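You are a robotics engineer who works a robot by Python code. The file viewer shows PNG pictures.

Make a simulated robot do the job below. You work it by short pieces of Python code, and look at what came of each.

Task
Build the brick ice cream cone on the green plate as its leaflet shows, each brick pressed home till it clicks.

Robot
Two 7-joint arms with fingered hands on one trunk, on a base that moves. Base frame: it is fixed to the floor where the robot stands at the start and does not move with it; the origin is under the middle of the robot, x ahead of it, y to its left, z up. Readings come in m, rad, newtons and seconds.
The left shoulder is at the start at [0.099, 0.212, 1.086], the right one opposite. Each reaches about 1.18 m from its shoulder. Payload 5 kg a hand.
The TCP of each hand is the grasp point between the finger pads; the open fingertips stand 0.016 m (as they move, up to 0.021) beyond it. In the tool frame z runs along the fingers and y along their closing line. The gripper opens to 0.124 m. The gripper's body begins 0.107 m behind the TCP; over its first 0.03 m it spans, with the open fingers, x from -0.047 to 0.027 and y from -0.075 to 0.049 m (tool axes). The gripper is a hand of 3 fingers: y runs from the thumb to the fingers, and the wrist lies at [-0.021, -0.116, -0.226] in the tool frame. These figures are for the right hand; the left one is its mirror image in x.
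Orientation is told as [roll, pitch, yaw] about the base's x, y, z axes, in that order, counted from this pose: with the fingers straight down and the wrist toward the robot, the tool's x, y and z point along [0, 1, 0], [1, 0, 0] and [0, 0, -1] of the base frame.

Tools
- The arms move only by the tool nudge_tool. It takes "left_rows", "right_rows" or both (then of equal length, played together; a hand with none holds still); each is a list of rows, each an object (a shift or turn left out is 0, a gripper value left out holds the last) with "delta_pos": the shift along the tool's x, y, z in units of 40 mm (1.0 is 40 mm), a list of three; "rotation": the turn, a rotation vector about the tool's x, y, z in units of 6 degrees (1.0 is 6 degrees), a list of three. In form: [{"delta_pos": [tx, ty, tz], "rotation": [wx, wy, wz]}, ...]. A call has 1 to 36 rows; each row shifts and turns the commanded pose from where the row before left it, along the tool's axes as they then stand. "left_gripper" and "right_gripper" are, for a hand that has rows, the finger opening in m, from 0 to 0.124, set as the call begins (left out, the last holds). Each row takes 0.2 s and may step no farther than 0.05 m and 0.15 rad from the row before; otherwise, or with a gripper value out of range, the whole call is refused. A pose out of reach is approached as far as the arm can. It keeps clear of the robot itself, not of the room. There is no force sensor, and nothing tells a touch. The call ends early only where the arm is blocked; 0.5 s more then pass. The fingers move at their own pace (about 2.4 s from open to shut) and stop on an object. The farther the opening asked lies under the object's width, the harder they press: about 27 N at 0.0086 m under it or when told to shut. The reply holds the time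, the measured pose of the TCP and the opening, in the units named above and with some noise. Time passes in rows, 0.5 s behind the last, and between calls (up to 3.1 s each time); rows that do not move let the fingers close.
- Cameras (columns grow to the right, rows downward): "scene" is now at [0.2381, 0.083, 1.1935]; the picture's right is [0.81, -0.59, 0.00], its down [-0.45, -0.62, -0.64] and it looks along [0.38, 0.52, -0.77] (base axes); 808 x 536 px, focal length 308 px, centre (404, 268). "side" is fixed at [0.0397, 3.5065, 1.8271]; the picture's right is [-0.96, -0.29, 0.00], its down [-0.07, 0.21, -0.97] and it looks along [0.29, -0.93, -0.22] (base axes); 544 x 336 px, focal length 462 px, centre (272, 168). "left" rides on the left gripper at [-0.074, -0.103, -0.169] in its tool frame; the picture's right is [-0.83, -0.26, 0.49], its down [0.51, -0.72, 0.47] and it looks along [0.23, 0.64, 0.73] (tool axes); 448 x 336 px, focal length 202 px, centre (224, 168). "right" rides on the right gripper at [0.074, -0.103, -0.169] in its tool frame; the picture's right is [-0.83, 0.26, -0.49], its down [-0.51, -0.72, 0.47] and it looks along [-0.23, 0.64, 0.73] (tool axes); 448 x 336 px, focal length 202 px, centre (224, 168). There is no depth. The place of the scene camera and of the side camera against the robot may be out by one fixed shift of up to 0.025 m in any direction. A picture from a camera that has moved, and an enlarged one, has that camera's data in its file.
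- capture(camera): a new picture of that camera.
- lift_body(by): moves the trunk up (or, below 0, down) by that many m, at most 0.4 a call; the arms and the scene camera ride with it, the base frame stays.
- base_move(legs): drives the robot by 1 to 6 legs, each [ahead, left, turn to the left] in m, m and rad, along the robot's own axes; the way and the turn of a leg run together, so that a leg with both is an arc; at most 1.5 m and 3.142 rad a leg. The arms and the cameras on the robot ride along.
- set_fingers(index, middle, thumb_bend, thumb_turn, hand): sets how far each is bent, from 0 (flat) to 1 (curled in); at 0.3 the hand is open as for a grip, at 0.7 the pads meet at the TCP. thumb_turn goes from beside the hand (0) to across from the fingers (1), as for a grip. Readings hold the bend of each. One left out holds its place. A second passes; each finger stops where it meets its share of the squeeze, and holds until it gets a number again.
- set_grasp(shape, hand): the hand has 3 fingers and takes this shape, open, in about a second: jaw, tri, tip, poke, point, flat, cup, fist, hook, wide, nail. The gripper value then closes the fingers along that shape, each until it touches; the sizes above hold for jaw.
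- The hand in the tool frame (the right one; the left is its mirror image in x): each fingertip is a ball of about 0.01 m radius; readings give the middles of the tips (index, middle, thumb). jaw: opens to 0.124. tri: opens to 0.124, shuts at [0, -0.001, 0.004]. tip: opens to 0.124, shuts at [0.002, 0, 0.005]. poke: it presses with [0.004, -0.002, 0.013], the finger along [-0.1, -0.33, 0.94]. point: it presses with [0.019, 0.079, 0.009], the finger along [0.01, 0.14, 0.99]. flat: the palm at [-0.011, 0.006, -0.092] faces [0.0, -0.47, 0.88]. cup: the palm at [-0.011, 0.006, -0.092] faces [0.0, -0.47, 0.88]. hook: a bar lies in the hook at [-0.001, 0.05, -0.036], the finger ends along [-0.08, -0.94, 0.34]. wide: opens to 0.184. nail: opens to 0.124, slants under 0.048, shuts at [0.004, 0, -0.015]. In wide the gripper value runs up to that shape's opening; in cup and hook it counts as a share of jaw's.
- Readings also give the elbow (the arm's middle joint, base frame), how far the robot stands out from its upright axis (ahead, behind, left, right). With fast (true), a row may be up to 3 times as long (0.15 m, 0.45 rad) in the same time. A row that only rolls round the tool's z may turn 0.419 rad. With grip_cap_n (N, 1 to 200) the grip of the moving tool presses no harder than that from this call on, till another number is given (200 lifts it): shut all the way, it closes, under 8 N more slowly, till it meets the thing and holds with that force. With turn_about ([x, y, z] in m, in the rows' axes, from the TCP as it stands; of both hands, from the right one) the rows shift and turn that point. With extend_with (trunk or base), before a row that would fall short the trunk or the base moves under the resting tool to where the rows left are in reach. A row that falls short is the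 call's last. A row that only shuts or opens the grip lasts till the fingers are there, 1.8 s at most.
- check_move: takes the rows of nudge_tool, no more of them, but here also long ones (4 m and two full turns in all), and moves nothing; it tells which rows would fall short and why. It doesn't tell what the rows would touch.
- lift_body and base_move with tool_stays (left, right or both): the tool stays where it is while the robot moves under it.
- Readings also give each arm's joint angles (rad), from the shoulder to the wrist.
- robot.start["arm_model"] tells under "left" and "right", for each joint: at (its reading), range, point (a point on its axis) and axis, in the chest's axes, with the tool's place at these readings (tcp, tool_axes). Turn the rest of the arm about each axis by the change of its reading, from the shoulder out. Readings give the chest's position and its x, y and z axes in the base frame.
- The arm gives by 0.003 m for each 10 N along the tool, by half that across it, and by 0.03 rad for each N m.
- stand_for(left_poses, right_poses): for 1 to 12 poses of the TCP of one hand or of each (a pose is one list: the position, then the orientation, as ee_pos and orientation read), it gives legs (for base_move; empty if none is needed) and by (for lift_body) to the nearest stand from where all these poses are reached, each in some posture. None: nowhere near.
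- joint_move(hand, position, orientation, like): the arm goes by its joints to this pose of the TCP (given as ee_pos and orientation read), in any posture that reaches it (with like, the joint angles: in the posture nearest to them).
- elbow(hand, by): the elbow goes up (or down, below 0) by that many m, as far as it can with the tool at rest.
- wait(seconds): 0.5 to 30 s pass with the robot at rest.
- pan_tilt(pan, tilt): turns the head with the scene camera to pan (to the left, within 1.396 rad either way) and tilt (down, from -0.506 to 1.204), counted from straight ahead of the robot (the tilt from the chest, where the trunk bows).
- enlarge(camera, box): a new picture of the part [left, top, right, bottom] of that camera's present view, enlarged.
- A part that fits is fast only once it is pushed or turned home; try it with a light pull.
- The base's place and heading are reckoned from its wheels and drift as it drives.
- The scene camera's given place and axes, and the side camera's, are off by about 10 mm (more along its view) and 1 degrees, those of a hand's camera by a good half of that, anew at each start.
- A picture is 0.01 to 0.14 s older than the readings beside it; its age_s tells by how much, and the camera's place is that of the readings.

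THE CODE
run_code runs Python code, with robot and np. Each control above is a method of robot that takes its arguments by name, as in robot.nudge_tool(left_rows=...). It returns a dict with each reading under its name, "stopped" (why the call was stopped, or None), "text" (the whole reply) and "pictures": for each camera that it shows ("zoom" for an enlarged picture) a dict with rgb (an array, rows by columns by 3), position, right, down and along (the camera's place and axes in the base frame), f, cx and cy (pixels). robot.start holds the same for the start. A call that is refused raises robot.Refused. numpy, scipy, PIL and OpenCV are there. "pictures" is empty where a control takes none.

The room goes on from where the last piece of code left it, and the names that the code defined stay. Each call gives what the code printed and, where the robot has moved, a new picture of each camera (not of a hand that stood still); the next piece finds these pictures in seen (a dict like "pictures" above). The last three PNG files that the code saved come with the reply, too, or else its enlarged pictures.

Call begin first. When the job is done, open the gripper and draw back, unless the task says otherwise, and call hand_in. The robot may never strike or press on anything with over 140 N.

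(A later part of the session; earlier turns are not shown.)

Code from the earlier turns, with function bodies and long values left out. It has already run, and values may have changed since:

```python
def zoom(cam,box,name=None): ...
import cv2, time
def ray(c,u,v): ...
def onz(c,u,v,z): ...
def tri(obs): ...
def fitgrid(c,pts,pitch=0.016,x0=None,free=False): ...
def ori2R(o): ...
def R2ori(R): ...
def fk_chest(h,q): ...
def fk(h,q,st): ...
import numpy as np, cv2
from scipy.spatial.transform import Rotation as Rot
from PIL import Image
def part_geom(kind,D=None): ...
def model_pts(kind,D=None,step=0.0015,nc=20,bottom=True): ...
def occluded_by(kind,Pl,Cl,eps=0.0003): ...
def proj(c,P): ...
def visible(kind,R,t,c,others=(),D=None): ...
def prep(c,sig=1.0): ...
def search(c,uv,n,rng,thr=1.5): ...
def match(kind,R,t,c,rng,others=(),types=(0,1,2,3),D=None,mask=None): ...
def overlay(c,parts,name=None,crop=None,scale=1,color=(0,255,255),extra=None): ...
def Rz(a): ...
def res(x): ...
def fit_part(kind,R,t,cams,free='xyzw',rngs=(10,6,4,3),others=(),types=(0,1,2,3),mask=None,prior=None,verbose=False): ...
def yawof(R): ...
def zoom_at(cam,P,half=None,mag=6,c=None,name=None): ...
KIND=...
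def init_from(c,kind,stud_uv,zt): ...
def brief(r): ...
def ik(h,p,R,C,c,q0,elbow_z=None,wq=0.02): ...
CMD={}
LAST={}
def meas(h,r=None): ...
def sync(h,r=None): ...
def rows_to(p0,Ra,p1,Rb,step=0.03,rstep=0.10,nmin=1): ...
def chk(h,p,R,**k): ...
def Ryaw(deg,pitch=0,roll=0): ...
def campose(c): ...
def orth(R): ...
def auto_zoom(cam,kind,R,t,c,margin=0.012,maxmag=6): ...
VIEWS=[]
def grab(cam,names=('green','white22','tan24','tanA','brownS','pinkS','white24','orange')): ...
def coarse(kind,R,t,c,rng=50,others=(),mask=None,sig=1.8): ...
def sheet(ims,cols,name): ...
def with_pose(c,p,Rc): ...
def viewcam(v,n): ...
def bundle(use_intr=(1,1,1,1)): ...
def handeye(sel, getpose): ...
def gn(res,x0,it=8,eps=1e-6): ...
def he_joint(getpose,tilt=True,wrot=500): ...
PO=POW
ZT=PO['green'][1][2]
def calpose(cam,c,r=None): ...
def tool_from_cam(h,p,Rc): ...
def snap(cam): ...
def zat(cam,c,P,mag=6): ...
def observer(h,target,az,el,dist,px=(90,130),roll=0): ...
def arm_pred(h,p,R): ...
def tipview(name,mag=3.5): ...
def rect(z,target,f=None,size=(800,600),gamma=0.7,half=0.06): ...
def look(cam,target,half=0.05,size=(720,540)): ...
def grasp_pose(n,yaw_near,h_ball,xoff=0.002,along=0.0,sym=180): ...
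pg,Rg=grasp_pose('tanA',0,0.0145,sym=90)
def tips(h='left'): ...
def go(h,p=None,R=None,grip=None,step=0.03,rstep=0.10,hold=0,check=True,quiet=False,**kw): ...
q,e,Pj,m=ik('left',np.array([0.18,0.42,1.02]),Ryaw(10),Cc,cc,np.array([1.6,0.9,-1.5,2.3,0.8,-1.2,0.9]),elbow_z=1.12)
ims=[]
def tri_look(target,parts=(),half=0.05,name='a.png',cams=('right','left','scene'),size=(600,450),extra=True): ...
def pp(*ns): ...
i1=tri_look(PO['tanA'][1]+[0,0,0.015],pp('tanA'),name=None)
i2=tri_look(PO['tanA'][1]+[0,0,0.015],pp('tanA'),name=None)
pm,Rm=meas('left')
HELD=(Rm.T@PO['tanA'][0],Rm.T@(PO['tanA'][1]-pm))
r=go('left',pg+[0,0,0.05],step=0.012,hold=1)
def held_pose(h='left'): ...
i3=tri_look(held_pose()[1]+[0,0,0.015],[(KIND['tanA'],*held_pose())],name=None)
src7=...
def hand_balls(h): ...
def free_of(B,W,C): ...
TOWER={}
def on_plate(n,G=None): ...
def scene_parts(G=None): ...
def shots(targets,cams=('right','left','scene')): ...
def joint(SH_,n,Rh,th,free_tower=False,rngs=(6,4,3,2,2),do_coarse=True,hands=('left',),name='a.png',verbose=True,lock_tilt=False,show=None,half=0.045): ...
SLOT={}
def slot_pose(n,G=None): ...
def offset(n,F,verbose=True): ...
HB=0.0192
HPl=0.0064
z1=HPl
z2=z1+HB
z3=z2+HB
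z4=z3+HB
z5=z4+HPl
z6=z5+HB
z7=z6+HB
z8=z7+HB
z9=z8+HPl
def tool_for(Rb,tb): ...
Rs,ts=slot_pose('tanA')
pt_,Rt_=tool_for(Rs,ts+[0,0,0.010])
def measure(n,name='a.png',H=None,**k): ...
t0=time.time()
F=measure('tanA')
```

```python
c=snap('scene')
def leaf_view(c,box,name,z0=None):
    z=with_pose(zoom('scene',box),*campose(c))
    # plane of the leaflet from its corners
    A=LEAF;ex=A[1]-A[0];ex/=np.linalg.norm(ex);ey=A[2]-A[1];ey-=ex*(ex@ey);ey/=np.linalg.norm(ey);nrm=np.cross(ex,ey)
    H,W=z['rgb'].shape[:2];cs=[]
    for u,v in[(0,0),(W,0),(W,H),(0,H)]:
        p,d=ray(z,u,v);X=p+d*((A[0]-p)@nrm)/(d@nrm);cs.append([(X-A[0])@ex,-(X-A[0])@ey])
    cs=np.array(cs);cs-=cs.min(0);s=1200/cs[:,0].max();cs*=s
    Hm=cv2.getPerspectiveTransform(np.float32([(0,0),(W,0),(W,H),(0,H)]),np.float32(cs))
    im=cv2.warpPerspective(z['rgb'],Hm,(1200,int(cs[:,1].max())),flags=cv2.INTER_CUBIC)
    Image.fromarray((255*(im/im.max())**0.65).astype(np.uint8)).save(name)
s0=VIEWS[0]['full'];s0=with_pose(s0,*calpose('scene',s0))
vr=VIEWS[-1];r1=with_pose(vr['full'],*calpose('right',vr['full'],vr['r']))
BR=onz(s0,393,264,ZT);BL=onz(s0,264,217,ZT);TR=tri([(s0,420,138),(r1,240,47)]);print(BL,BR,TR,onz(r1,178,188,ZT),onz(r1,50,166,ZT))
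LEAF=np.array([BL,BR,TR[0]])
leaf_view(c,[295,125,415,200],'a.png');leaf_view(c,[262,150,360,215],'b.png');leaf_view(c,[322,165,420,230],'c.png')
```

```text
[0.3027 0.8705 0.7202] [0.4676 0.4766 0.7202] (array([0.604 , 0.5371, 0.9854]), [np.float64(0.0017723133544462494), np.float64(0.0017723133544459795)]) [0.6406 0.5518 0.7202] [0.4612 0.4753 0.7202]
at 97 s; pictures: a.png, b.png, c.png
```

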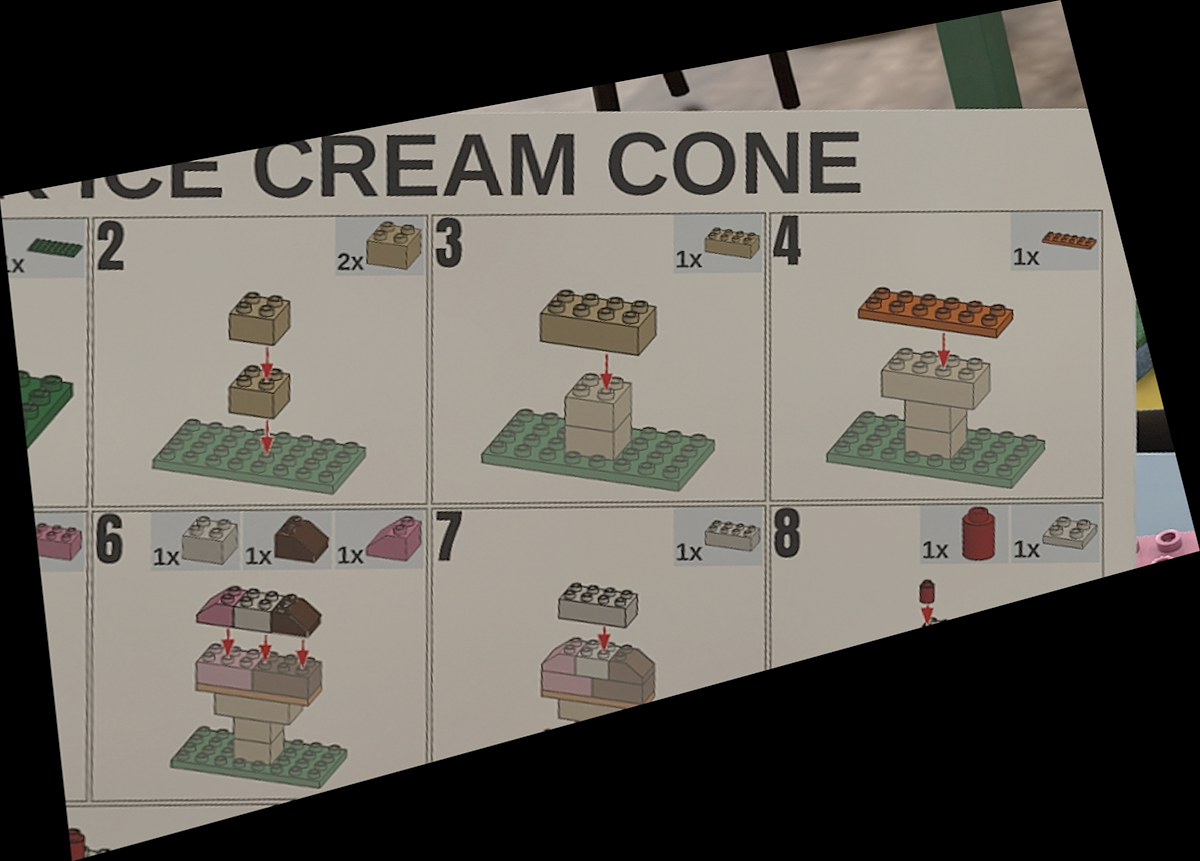

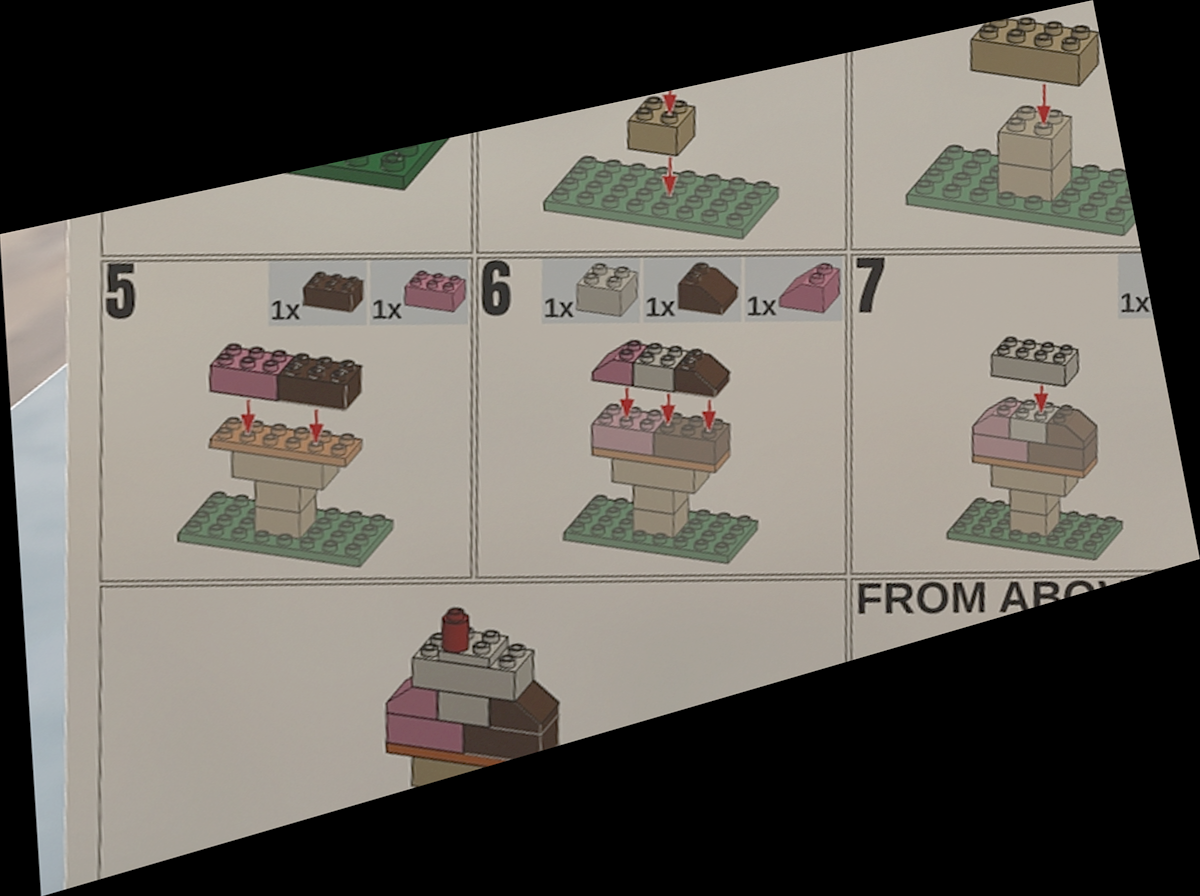

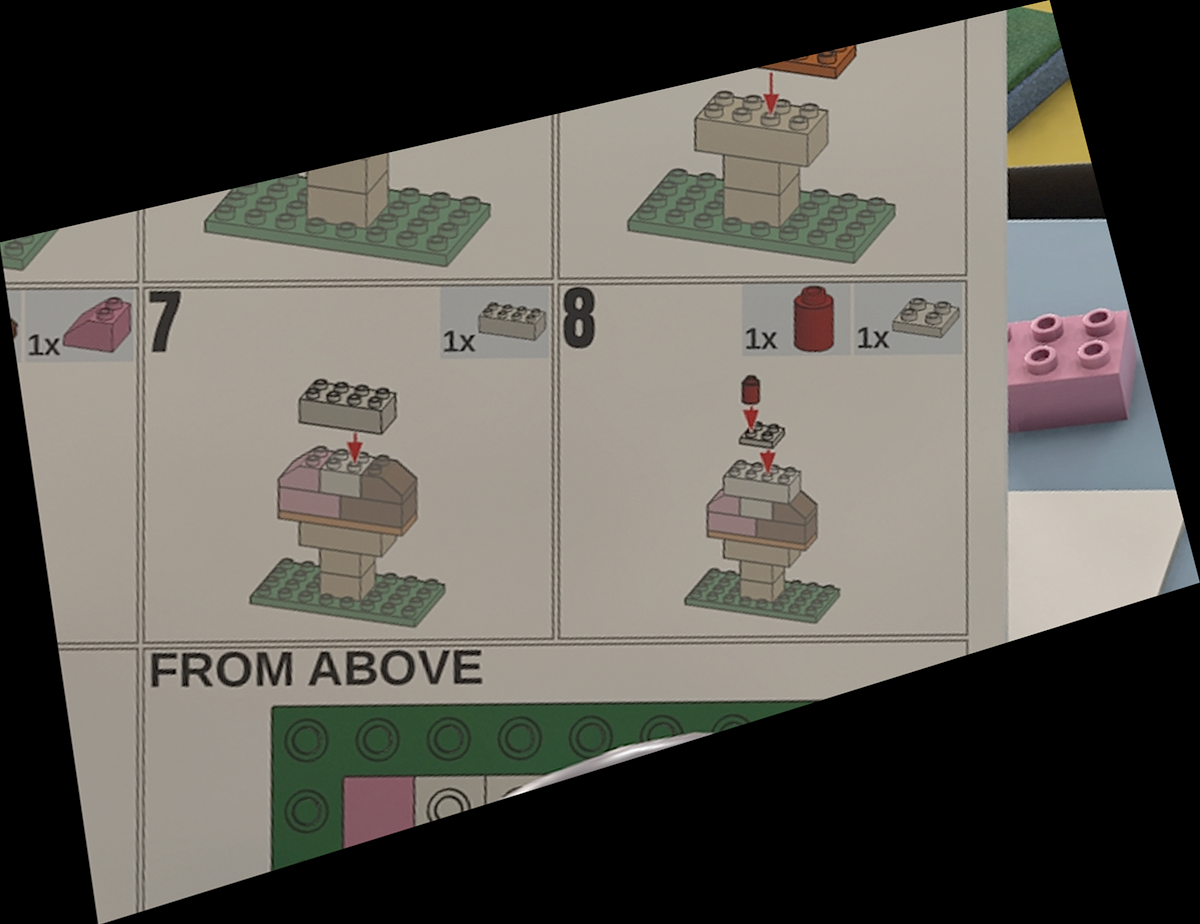

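```python
src8=r'''
def set_held(F,h='left'):
    global HELD
    pm,Rm=meas(h);Rh,th=F['H'];HELD=(Rm.T@Rh,Rm.T@(th-pm))
def correct(F,zt,gain=1.0,rot=(1,1,1),h='left',**k):
    """moves the held part to its slot, zt above home"""
    p,R=CMD[h];Q=Rot.from_rotvec(-F['rv']*np.array(rot)*gain).as_matrix();th=F['H'][1]
    d=np.r_[-F['d'][:2]*gain,zt-F['d'][2]]
    return go(h,th+Q@(p-th)+d,Q@R,step=0.005,hold=2,**k)
def down(dz,h='left',step=0.002,**k):
    return go(h,CMD[h][0]-[0,0,dz],step=step,hold=1,**k)
'''
exec(src8);open('mot3.py','w').write(src8)
set_held(F);correct(F,0.008);F=measure('tanA');set_held(F)
correct(F,0.0055);F=measure('tanA');set_held(F)
```

```text
left at [0.4006 0.3155 0.7517] err mm [ 0.5 -0.  -0.7] rot mrad [ 5. -4.  2.] open 0.0282 elbow [-0.1314, 0.486, 0.9272]
  fit {'rS': '1068/1351', 'rH': '496/548', 'lS': '824/1043', 'lH': '347/382', 'sS': '1513/1722', 'sH': '343/394'} plate moved mm [ 0.01 -0.05] deg -0.03
  tanA offset mm (x,y,z) [0.76 1.35 8.14] turn deg [ 0.13 -0.24  0.03]
left at [0.4013 0.3147 0.7496] err mm [ 1.8  0.5 -0.2] rot mrad [-3.  1.  2.] open 0.0282 elbow [-0.1312, 0.4863, 0.9283]
  fit {'rS': '968/1193', 'rH': '494/548', 'lS': '835/1047', 'lH': '353/380', 'sS': '1537/1732', 'sH': '324/390'} plate moved mm [-0.28  0.47] deg -0.02
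  tanA offset mm (x,y,z) [ 0.8  -0.39  5.79] turn deg [-0.28  0.16  0.05]
at 99 s; pictures: scene, left, side, a.png
```

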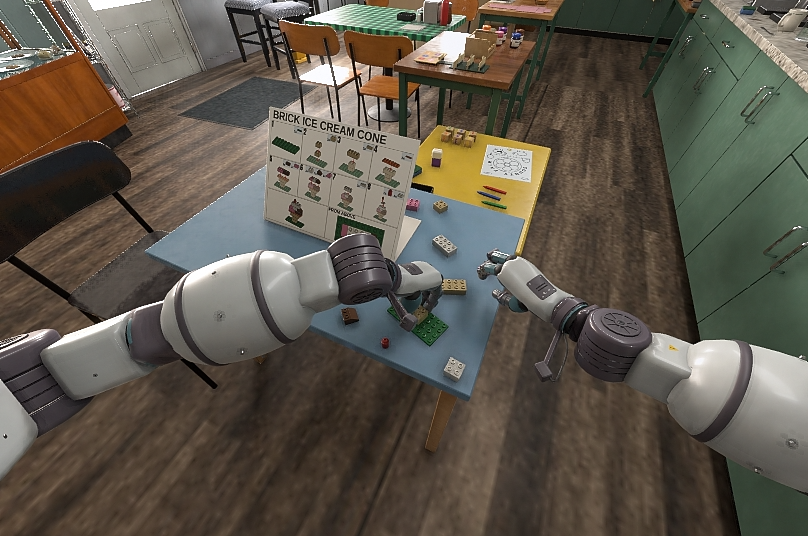

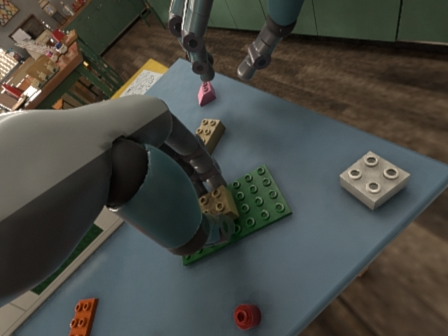

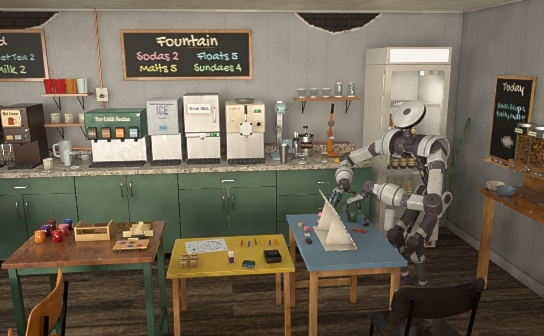

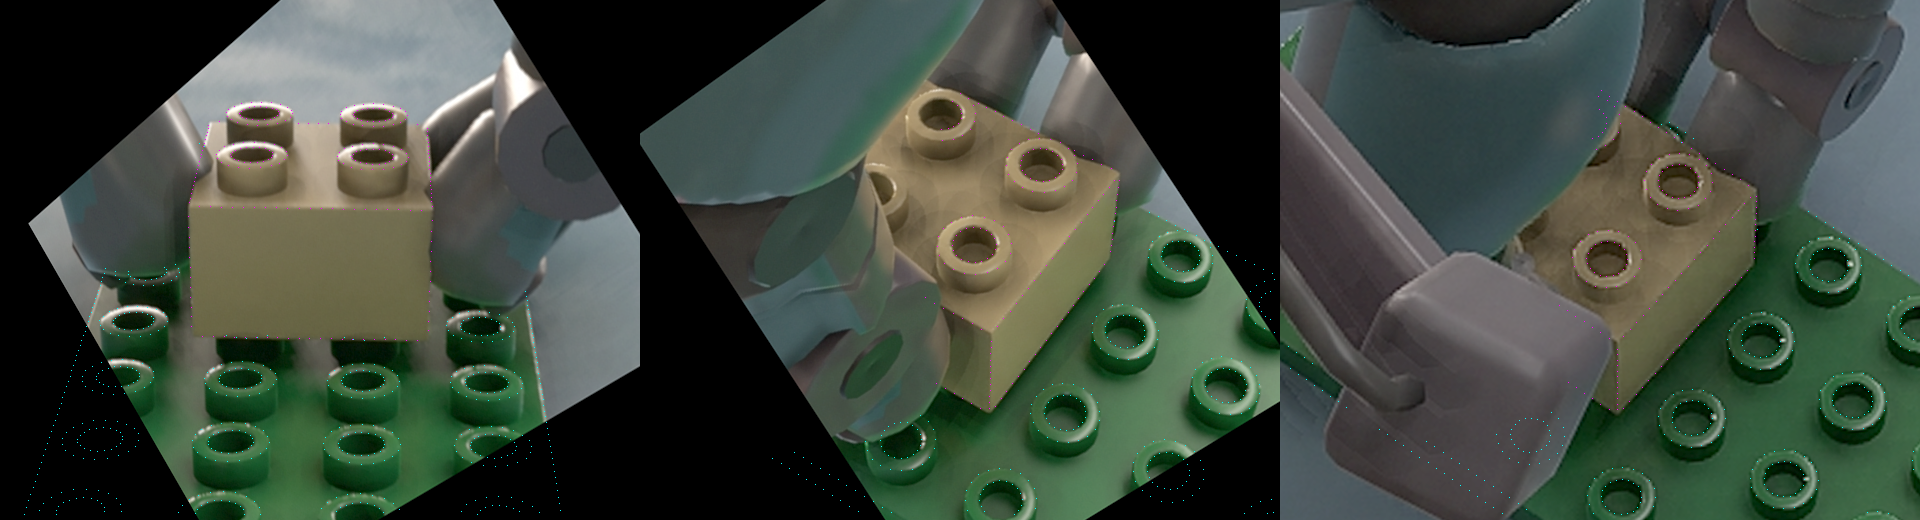

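```python
correct(F,0.005,rot=(0,0,0));F=measure('tanA');set_held(F)
if np.linalg.norm(F['d'][:2])<0.0007:
    down(0.002);F=measure('tanA',name='b.png');set_held(F)
```

```text
left at [0.4002 0.3157 0.7496] err mm [1.5 1.1 0.6] rot mrad [-3. -1.  2.] open 0.0282 elbow [-0.1296, 0.4854, 0.9275]
  fit {'rS': '963/1199', 'rH': '499/548', 'lS': '794/1028', 'lH': '371/396', 'sS': '1496/1692', 'sH': '346/404'} plate moved mm [-0.06  0.19] deg -0.02
  tanA offset mm (x,y,z) [-0.11  0.42  4.93] turn deg [-0.27  0.14  0.01]
left at [0.3988 0.3159 0.7485] err mm [0.1 1.3 1.5] rot mrad [-3. -1.  2.] open 0.0282 elbow [-0.1357, 0.4832, 0.9264]
  fit {'rS': '977/1195', 'rH': '502/548', 'lS': '771/1017', 'lH': '362/384', 'sS': '1456/1648', 'sH': '346/400'} plate moved mm [-0.15  0.58] deg -0.00
  tanA offset mm (x,y,z) [-0.64  0.91  4.04] turn deg [-0.38 -0.   -0.04]
at 100 s; pictures: scene, side, a.png, b.png
```

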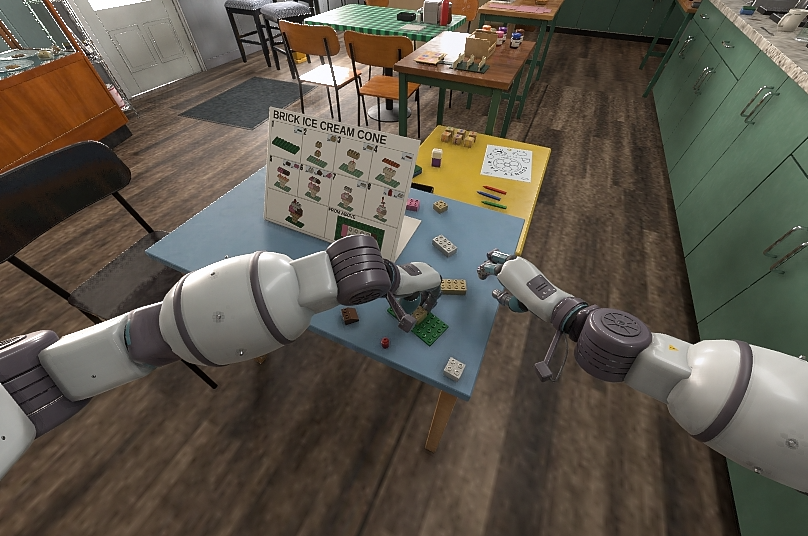

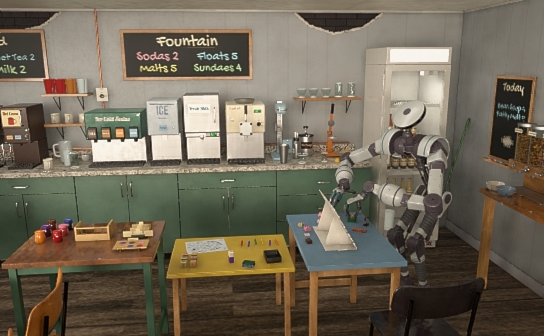

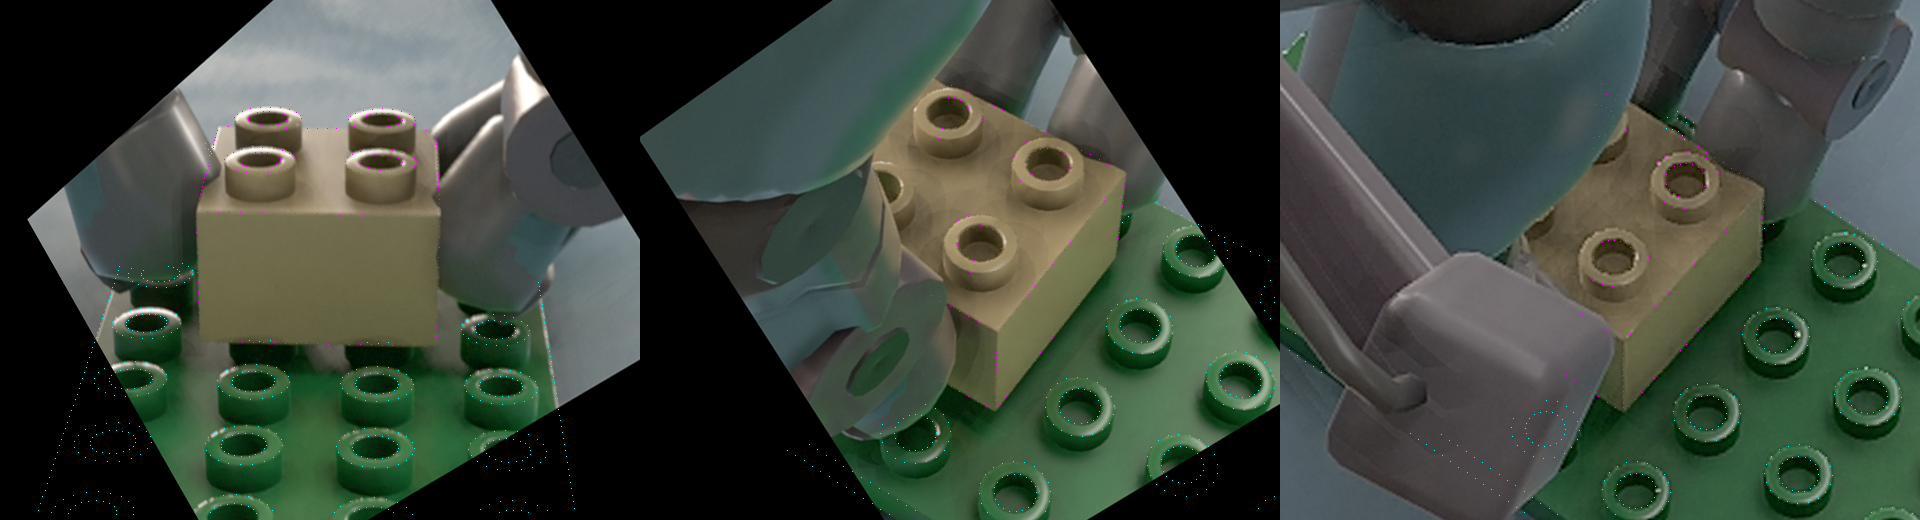

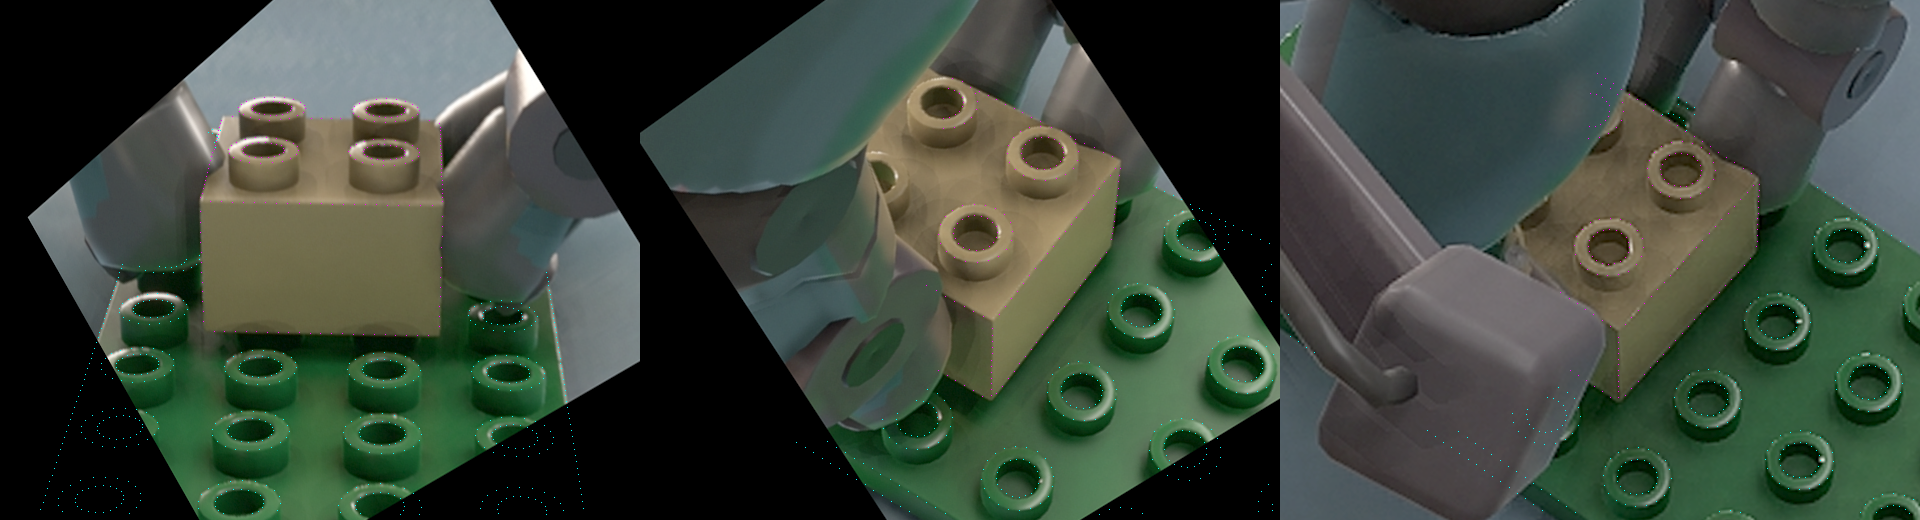

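```python
correct(F,0.0035,rot=(0,0,0),gain=0.8);F=measure('tanA',name=None);set_held(F)
correct(F,F['d'][2]-0.0015,rot=(0,0,0),gain=0.7);F=measure('tanA',name='b.png');set_held(F);print(HELD[1],LAST['r']['left_fingertips'])
```

```text
left at [0.3998 0.3146 0.7482] err mm [0.6 0.7 1.8] rot mrad [-3. -1.  2.] open 0.0283 elbow [-0.1302, 0.482, 0.9251]
  fit {'rS': '940/1166', 'rH': '494/548', 'lS': '762/1019', 'lH': '354/378', 'sS': '1467/1680', 'sH': '336/388'} plate moved mm [-0.55  0.73] deg 0.07
  tanA offset mm (x,y,z) [ 0.03 -0.    3.27] turn deg [ 0.24  0.01 -0.09]
left at [0.3999 0.3146 0.748 ] err mm [0.8 0.7 3.1] rot mrad [-3. -1.  2.] open 0.0285 elbow [-0.1302, 0.482, 0.9251]
  fit {'rS': '944/1165', 'rH': '486/548', 'lS': '792/1013', 'lH': '359/378', 'sS': '1459/1680', 'sH': '339/388'} plate moved mm [-0.51  0.73] deg 0.08
  tanA offset mm (x,y,z) [ 0.04 -0.02  3.22] turn deg [ 0.17  0.03 -0.1 ]
[0.0022 0.0008 0.0182] [[-0.0089, 0.0229, 0.0053], [0.015, 0.0245, 0.0042], [0.0005, -0.0232, 0.0029]]
at 101 s; pictures: scene, side, b.png
```

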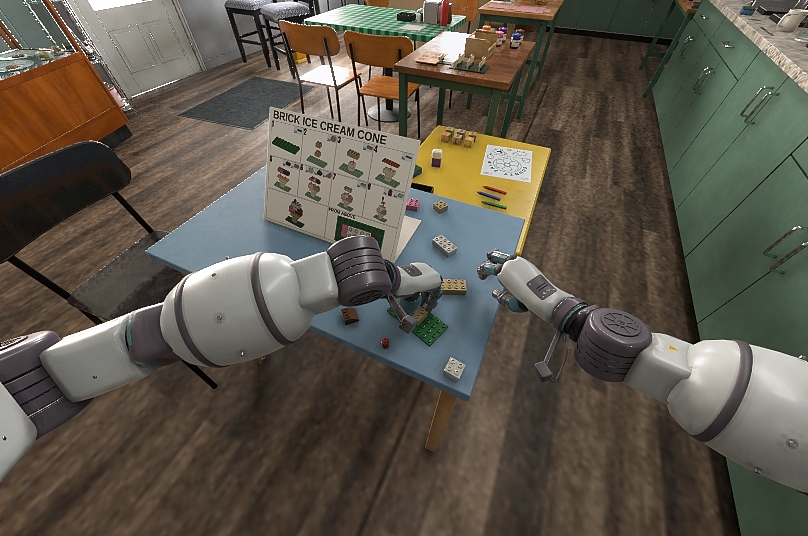

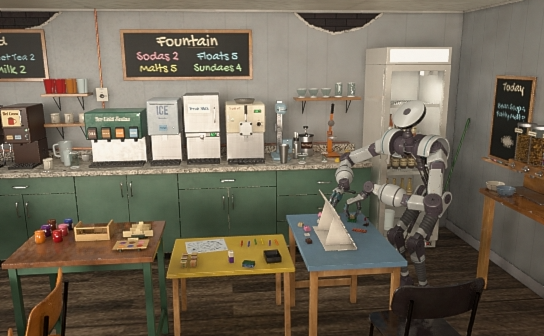

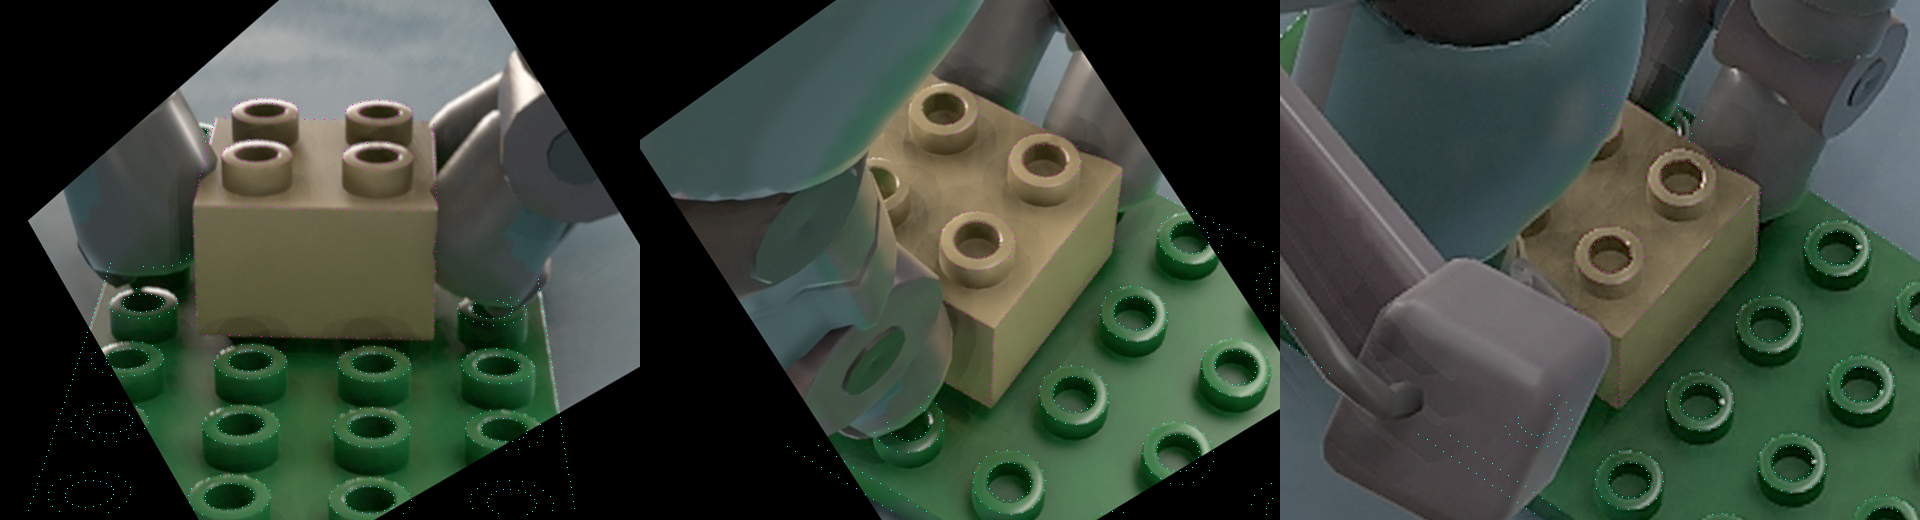

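```python
PO['green']=F['G']
for i in range(5):
    down(0.002);F=measure('tanA',name='b.png',do_coarse=True);set_held(F);print('   in hand',HELD[1],LAST['r']['left_fingertips'])
    if F['d'][2]<0.0005 or np.abs(F['rv']).max()>0.05: break
```

```text
left at [0.4    0.3142 0.7478] err mm [0.9 0.3 4.9] rot mrad [-2. -1.  2.] open 0.0286 elbow [-0.1313, 0.4867, 0.9241]
  fit {'rS': '920/1135', 'rH': '474/544', 'lS': '782/1025', 'lH': '361/378', 'sS': '1466/1688', 'sH': '328/384'} plate moved mm [-0.27 -0.24] deg -0.01
  tanA offset mm (x,y,z) [ 0.02 -0.01  3.11] turn deg [ 0.61  0.11 -0.17]
   in hand [0.0024 0.0005 0.0181] [[-0.0089, 0.0229, 0.0053], [0.015, 0.0245, 0.0042], [0.0005, -0.0232, 0.0029]]
left at [0.3993 0.314  0.7468] err mm [0.2 0.1 5.9] rot mrad [-3.  1.  2.] open 0.0287 elbow [-0.1313, 0.4867, 0.9241]
  fit {'rS': '954/1172', 'rH': '496/548', 'lS': '768/1000', 'lH': '355/378', 'sS': '1474/1666', 'sH': '330/388'} plate moved mm [-0.44 -0.23] deg -0.01
  tanA offset mm (x,y,z) [ 0.   -0.01  3.07] turn deg [ 0.65  0.21 -0.14]
   in hand [0.0025 0.001  0.0171] [[-0.0079, 0.0229, 0.0039], [0.0167, 0.0242, 0.0043], [0.0005, -0.0232, 0.0029]]
left at [0.3993 0.3139 0.7468] err mm [0.2 0.  7.9] rot mrad [-3.  1.  2.] open 0.0288 elbow [-0.1301, 0.4831, 0.9265]
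  fit {'rS': '905/1156', 'rH': '491/546', 'lS': '768/1000', 'lH': '360/390', 'sS': '1479/1668', 'sH': '325/398'} plate moved mm [-0.22 -1.03] deg 0.01
  tanA offset mm (x,y,z) [ 0.01 -0.02  3.06] turn deg [ 0.6   0.14 -0.19]
   in hand [0.0018 0.0012 0.0171] [[-0.0079, 0.0229, 0.0039], [0.0167, 0.0242, 0.0043], [0.0005, -0.0232, 0.0029]]
left at [0.3994 0.3138 0.7466] err mm [ 0.3 -0.1  9.7] rot mrad [-0.  2.  3.] open 0.0288 elbow [-0.1288, 0.4862, 0.9254]
  fit {'rS': '927/1159', 'rH': '476/546', 'lS': '768/1002', 'lH': '359/386', 'sS': '1479/1670', 'sH': '322/394'} plate moved mm [-0.07 -1.05] deg -0.00
  tanA offset mm (x,y,z) [ 0.03 -0.01  3.01] turn deg [ 0.63  0.14 -0.18]
   in hand [0.0018 0.0013 0.017 ] [[-0.0079, 0.0229, 0.0039], [0.0167, 0.0242, 0.0043], [0.0005, -0.0232, 0.0029]]
left at [0.3995 0.3139 0.7465] err mm [ 0.4  0.  11.6] rot mrad [-1.  4.  4.] open 0.0288 elbow [-0.1285, 0.482, 0.9265]
  fit {'rS': '940/1159', 'rH': '498/546', 'lS': '774/1003', 'lH': '352/382', 'sS': '1483/1668', 'sH': '314/392'} plate moved mm [-0.1  -0.87] deg -0.02
  tanA offset mm (x,y,z) [-0.01 -0.01  2.89] turn deg [ 0.77  0.52 -0.34]
   in hand [0.0019 0.0012 0.017 ] [[-0.0079, 0.0229, 0.0039], [0.0147, 0.0236, 0.0028], [0.0005, -0.0232, 0.0029]]
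at 104 s; pictures: scene, side, b.png
```

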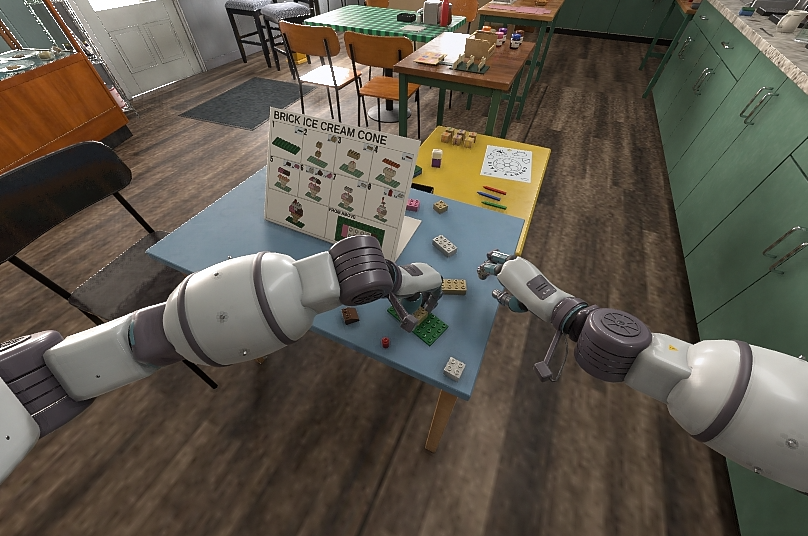

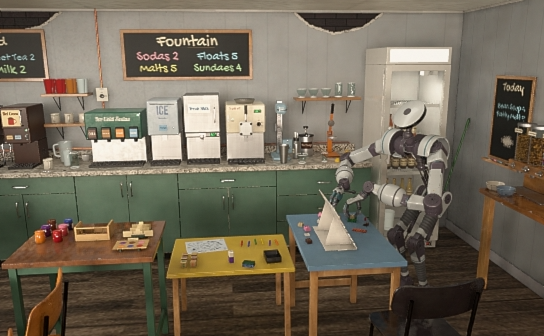

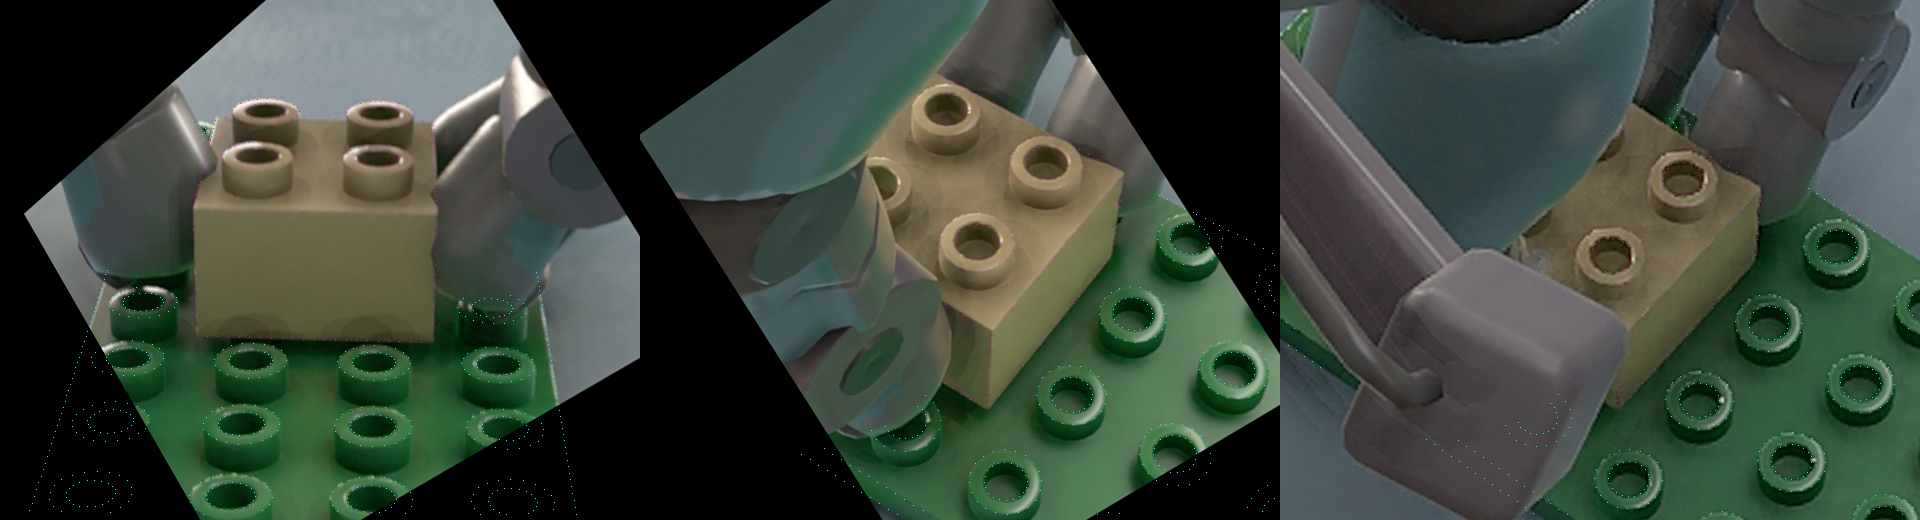

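```python
for i in range(4):
    down(0.002);F=measure('tanA',name='b.png',do_coarse=True);set_held(F);print('   in hand',HELD[1],LAST['r']['left_fingertips'])
    if F['d'][2]<0.0005 or np.abs(F['rv']).max()>0.05: break
```

```text
left at [0.3996 0.3139 0.7464] err mm [ 0.5  0.  13.5] rot mrad [-3.  4.  3.] open 0.0291 elbow [-0.1285, 0.482, 0.9265]
  fit {'rS': '910/1153', 'rH': '494/546', 'lS': '770/1001', 'lH': '360/384', 'sS': '1493/1666', 'sH': '316/394'} plate moved mm [ 0.02 -0.91] deg -0.02
  tanA offset mm (x,y,z) [0.01 0.   2.86] turn deg [ 0.77  0.62 -0.38]
   in hand [0.0019 0.0012 0.0169] [[-0.0079, 0.0229, 0.0039], [0.0147, 0.0236, 0.0028], [0.0005, -0.0232, 0.0029]]
left at [0.3996 0.3139 0.7463] err mm [ 0.5  0.  15.4] rot mrad [-3.  6.  3.] open 0.0292 elbow [-0.1289, 0.4882, 0.9258]
  fit {'rS': '936/1152', 'rH': '472/546', 'lS': '763/999', 'lH': '355/378', 'sS': '1501/1660', 'sH': '315/390'} plate moved mm [ 0.08 -0.51] deg -0.01
  tanA offset mm (x,y,z) [ 0.01 -0.    2.84] turn deg [ 0.72  0.78 -0.39]
   in hand [0.0023 0.0013 0.0168] [[-0.0079, 0.0229, 0.0039], [0.0147, 0.0236, 0.0028], [0.0005, -0.0232, 0.0029]]
left at [0.3995 0.3138 0.7463] err mm [ 0.4 -0.1 17.4] rot mrad [-3.  6.  3.] open 0.0292 elbow [-0.1289, 0.4882, 0.9258]
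  fit {'rS': '907/1159', 'rH': '476/548', 'lS': '758/991', 'lH': '350/378', 'sS': '1501/1658', 'sH': '311/390'} plate moved mm [ 0.05 -0.43] deg -0.03
  tanA offset mm (x,y,z) [ 0.02 -0.02  2.81] turn deg [ 0.73  0.83 -0.36]
   in hand [0.0025 0.0014 0.0169] [[-0.0079, 0.0229, 0.0039], [0.0147, 0.0236, 0.0028], [0.0005, -0.0232, 0.0029]]
left at [0.4    0.313  0.7458] err mm [ 0.9 -0.9 18.9] rot mrad [-1.  9.  3.] open 0.0292 elbow [-0.1318, 0.4807, 0.9236]
  fit {'rS': '928/1139', 'rH': '460/548', 'lS': '807/997', 'lH': '344/368', 'sS': '1507/1670', 'sH': '317/380'} plate moved mm [-0.01 -0.92] deg -0.05
  tanA offset mm (x,y,z) [-0.01 -0.01  2.78] turn deg [ 0.81  0.87 -0.37]
   in hand [0.0028 0.0009 0.0164] [[-0.0079, 0.0229, 0.0039], [0.0147, 0.0236, 0.0028], [0.0005, -0.0232, 0.0029]]
at 106 s; pictures: scene, side, b.png
```

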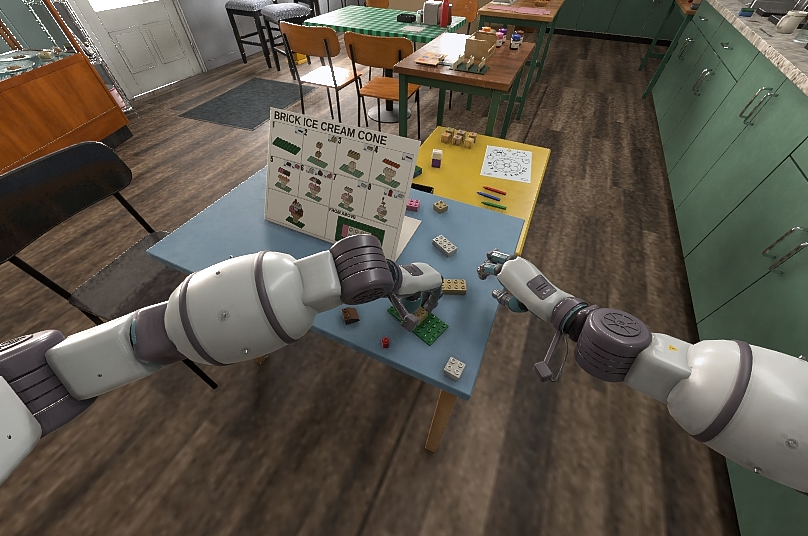

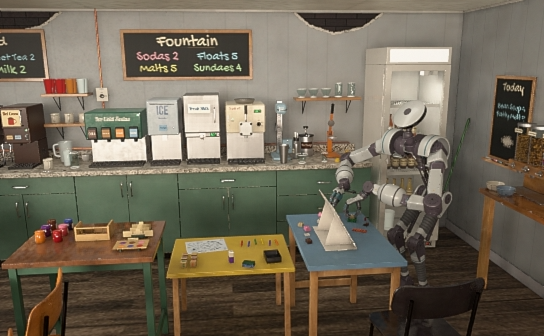

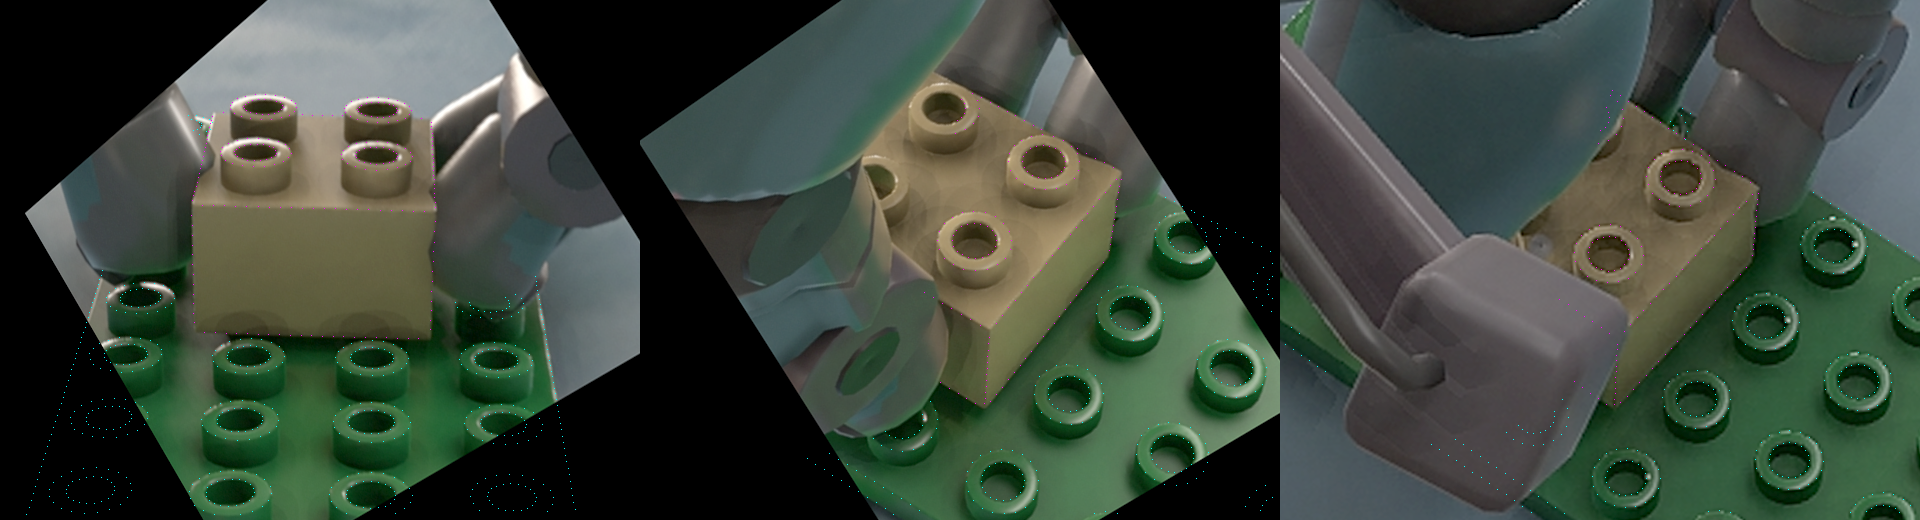

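```python
pm,_=meas('left');p=CMD['left'][0].copy();p[2]=pm[2]-0.0005
go('left',p,step=0.004,hold=2)
F=measure('tanA',name=None)
go('left',grip=0.05,hold=3)
F=measure('tanA',H=F['H'],name='a.png')
go('left',CMD['left'][0]+[0,0,0.06],step=0.012)
r=robot.set_grasp(shape='poke',hand='left');LAST['r']=r;print(r['left_fingertips'],r['left_bend'],r['left_opening'])
F=measure('tanA',H=F['H'],name='b.png')
tri_look(meas('left')[0],half=0.06,name='c.png');
```

```text
left at [0.3999 0.3131 0.7463] err mm [ 0.8 -0.8  1. ] rot mrad [-1.  4.  2.] open 0.0286 elbow [-0.1319, 0.4816, 0.9252]
  fit {'rS': '872/1101', 'rH': '473/548', 'lS': '784/1005', 'lH': '349/372', 'sS': '1494/1678', 'sH': '323/382'} plate moved mm [-0.52 -1.3 ] deg -0.05
  tanA offset mm (x,y,z) [-0.04 -0.01  2.76] turn deg [ 0.82  0.99 -0.36]
left at [0.4004 0.3143 0.7452] err mm [ 1.3  0.4 -0.1] rot mrad [-0. -0.  2.] open 0.0506 elbow [-0.1294, 0.4823, 0.9231]
  fit {'rS': '1527/1730', 'rH': '501/548', 'lS': '783/1009', 'lH': '414/434', 'sS': '1472/1698', 'sH': '342/418'} plate moved mm [-0.09 -1.18] deg -0.04
  tanA offset mm (x,y,z) [-0.03  0.01  2.76] turn deg [ 0.61  0.79 -0.16]
left at [0.3987 0.3137 0.8058] err mm [-0.4 -0.2  0.5] rot mrad [-0. -0.  2.] open 0.0506 elbow [-0.1214, 0.4962, 0.9468]
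[[-0.003, 0.0097, 0.0061], [0.0129, -0.0025, -0.0537], [-0.0151, -0.0015, -0.046]] [0.64, 0.92, 1.0, 0.93] 0.0
  fit {'rS': '1625/1914', 'rH': '472/548', 'lS': '1523/2166', 'lH': '495/644', 'sS': '2306/2650', 'sH': '568/644'} plate moved mm [-0.19 -0.32] deg -0.01
  tanA offset mm (x,y,z) [-0.03  0.02  2.8 ] turn deg [ 0.61  0.8  -0.3 ]
at 113 s; pictures: scene, left, side, a.png, b.png, c.png
```

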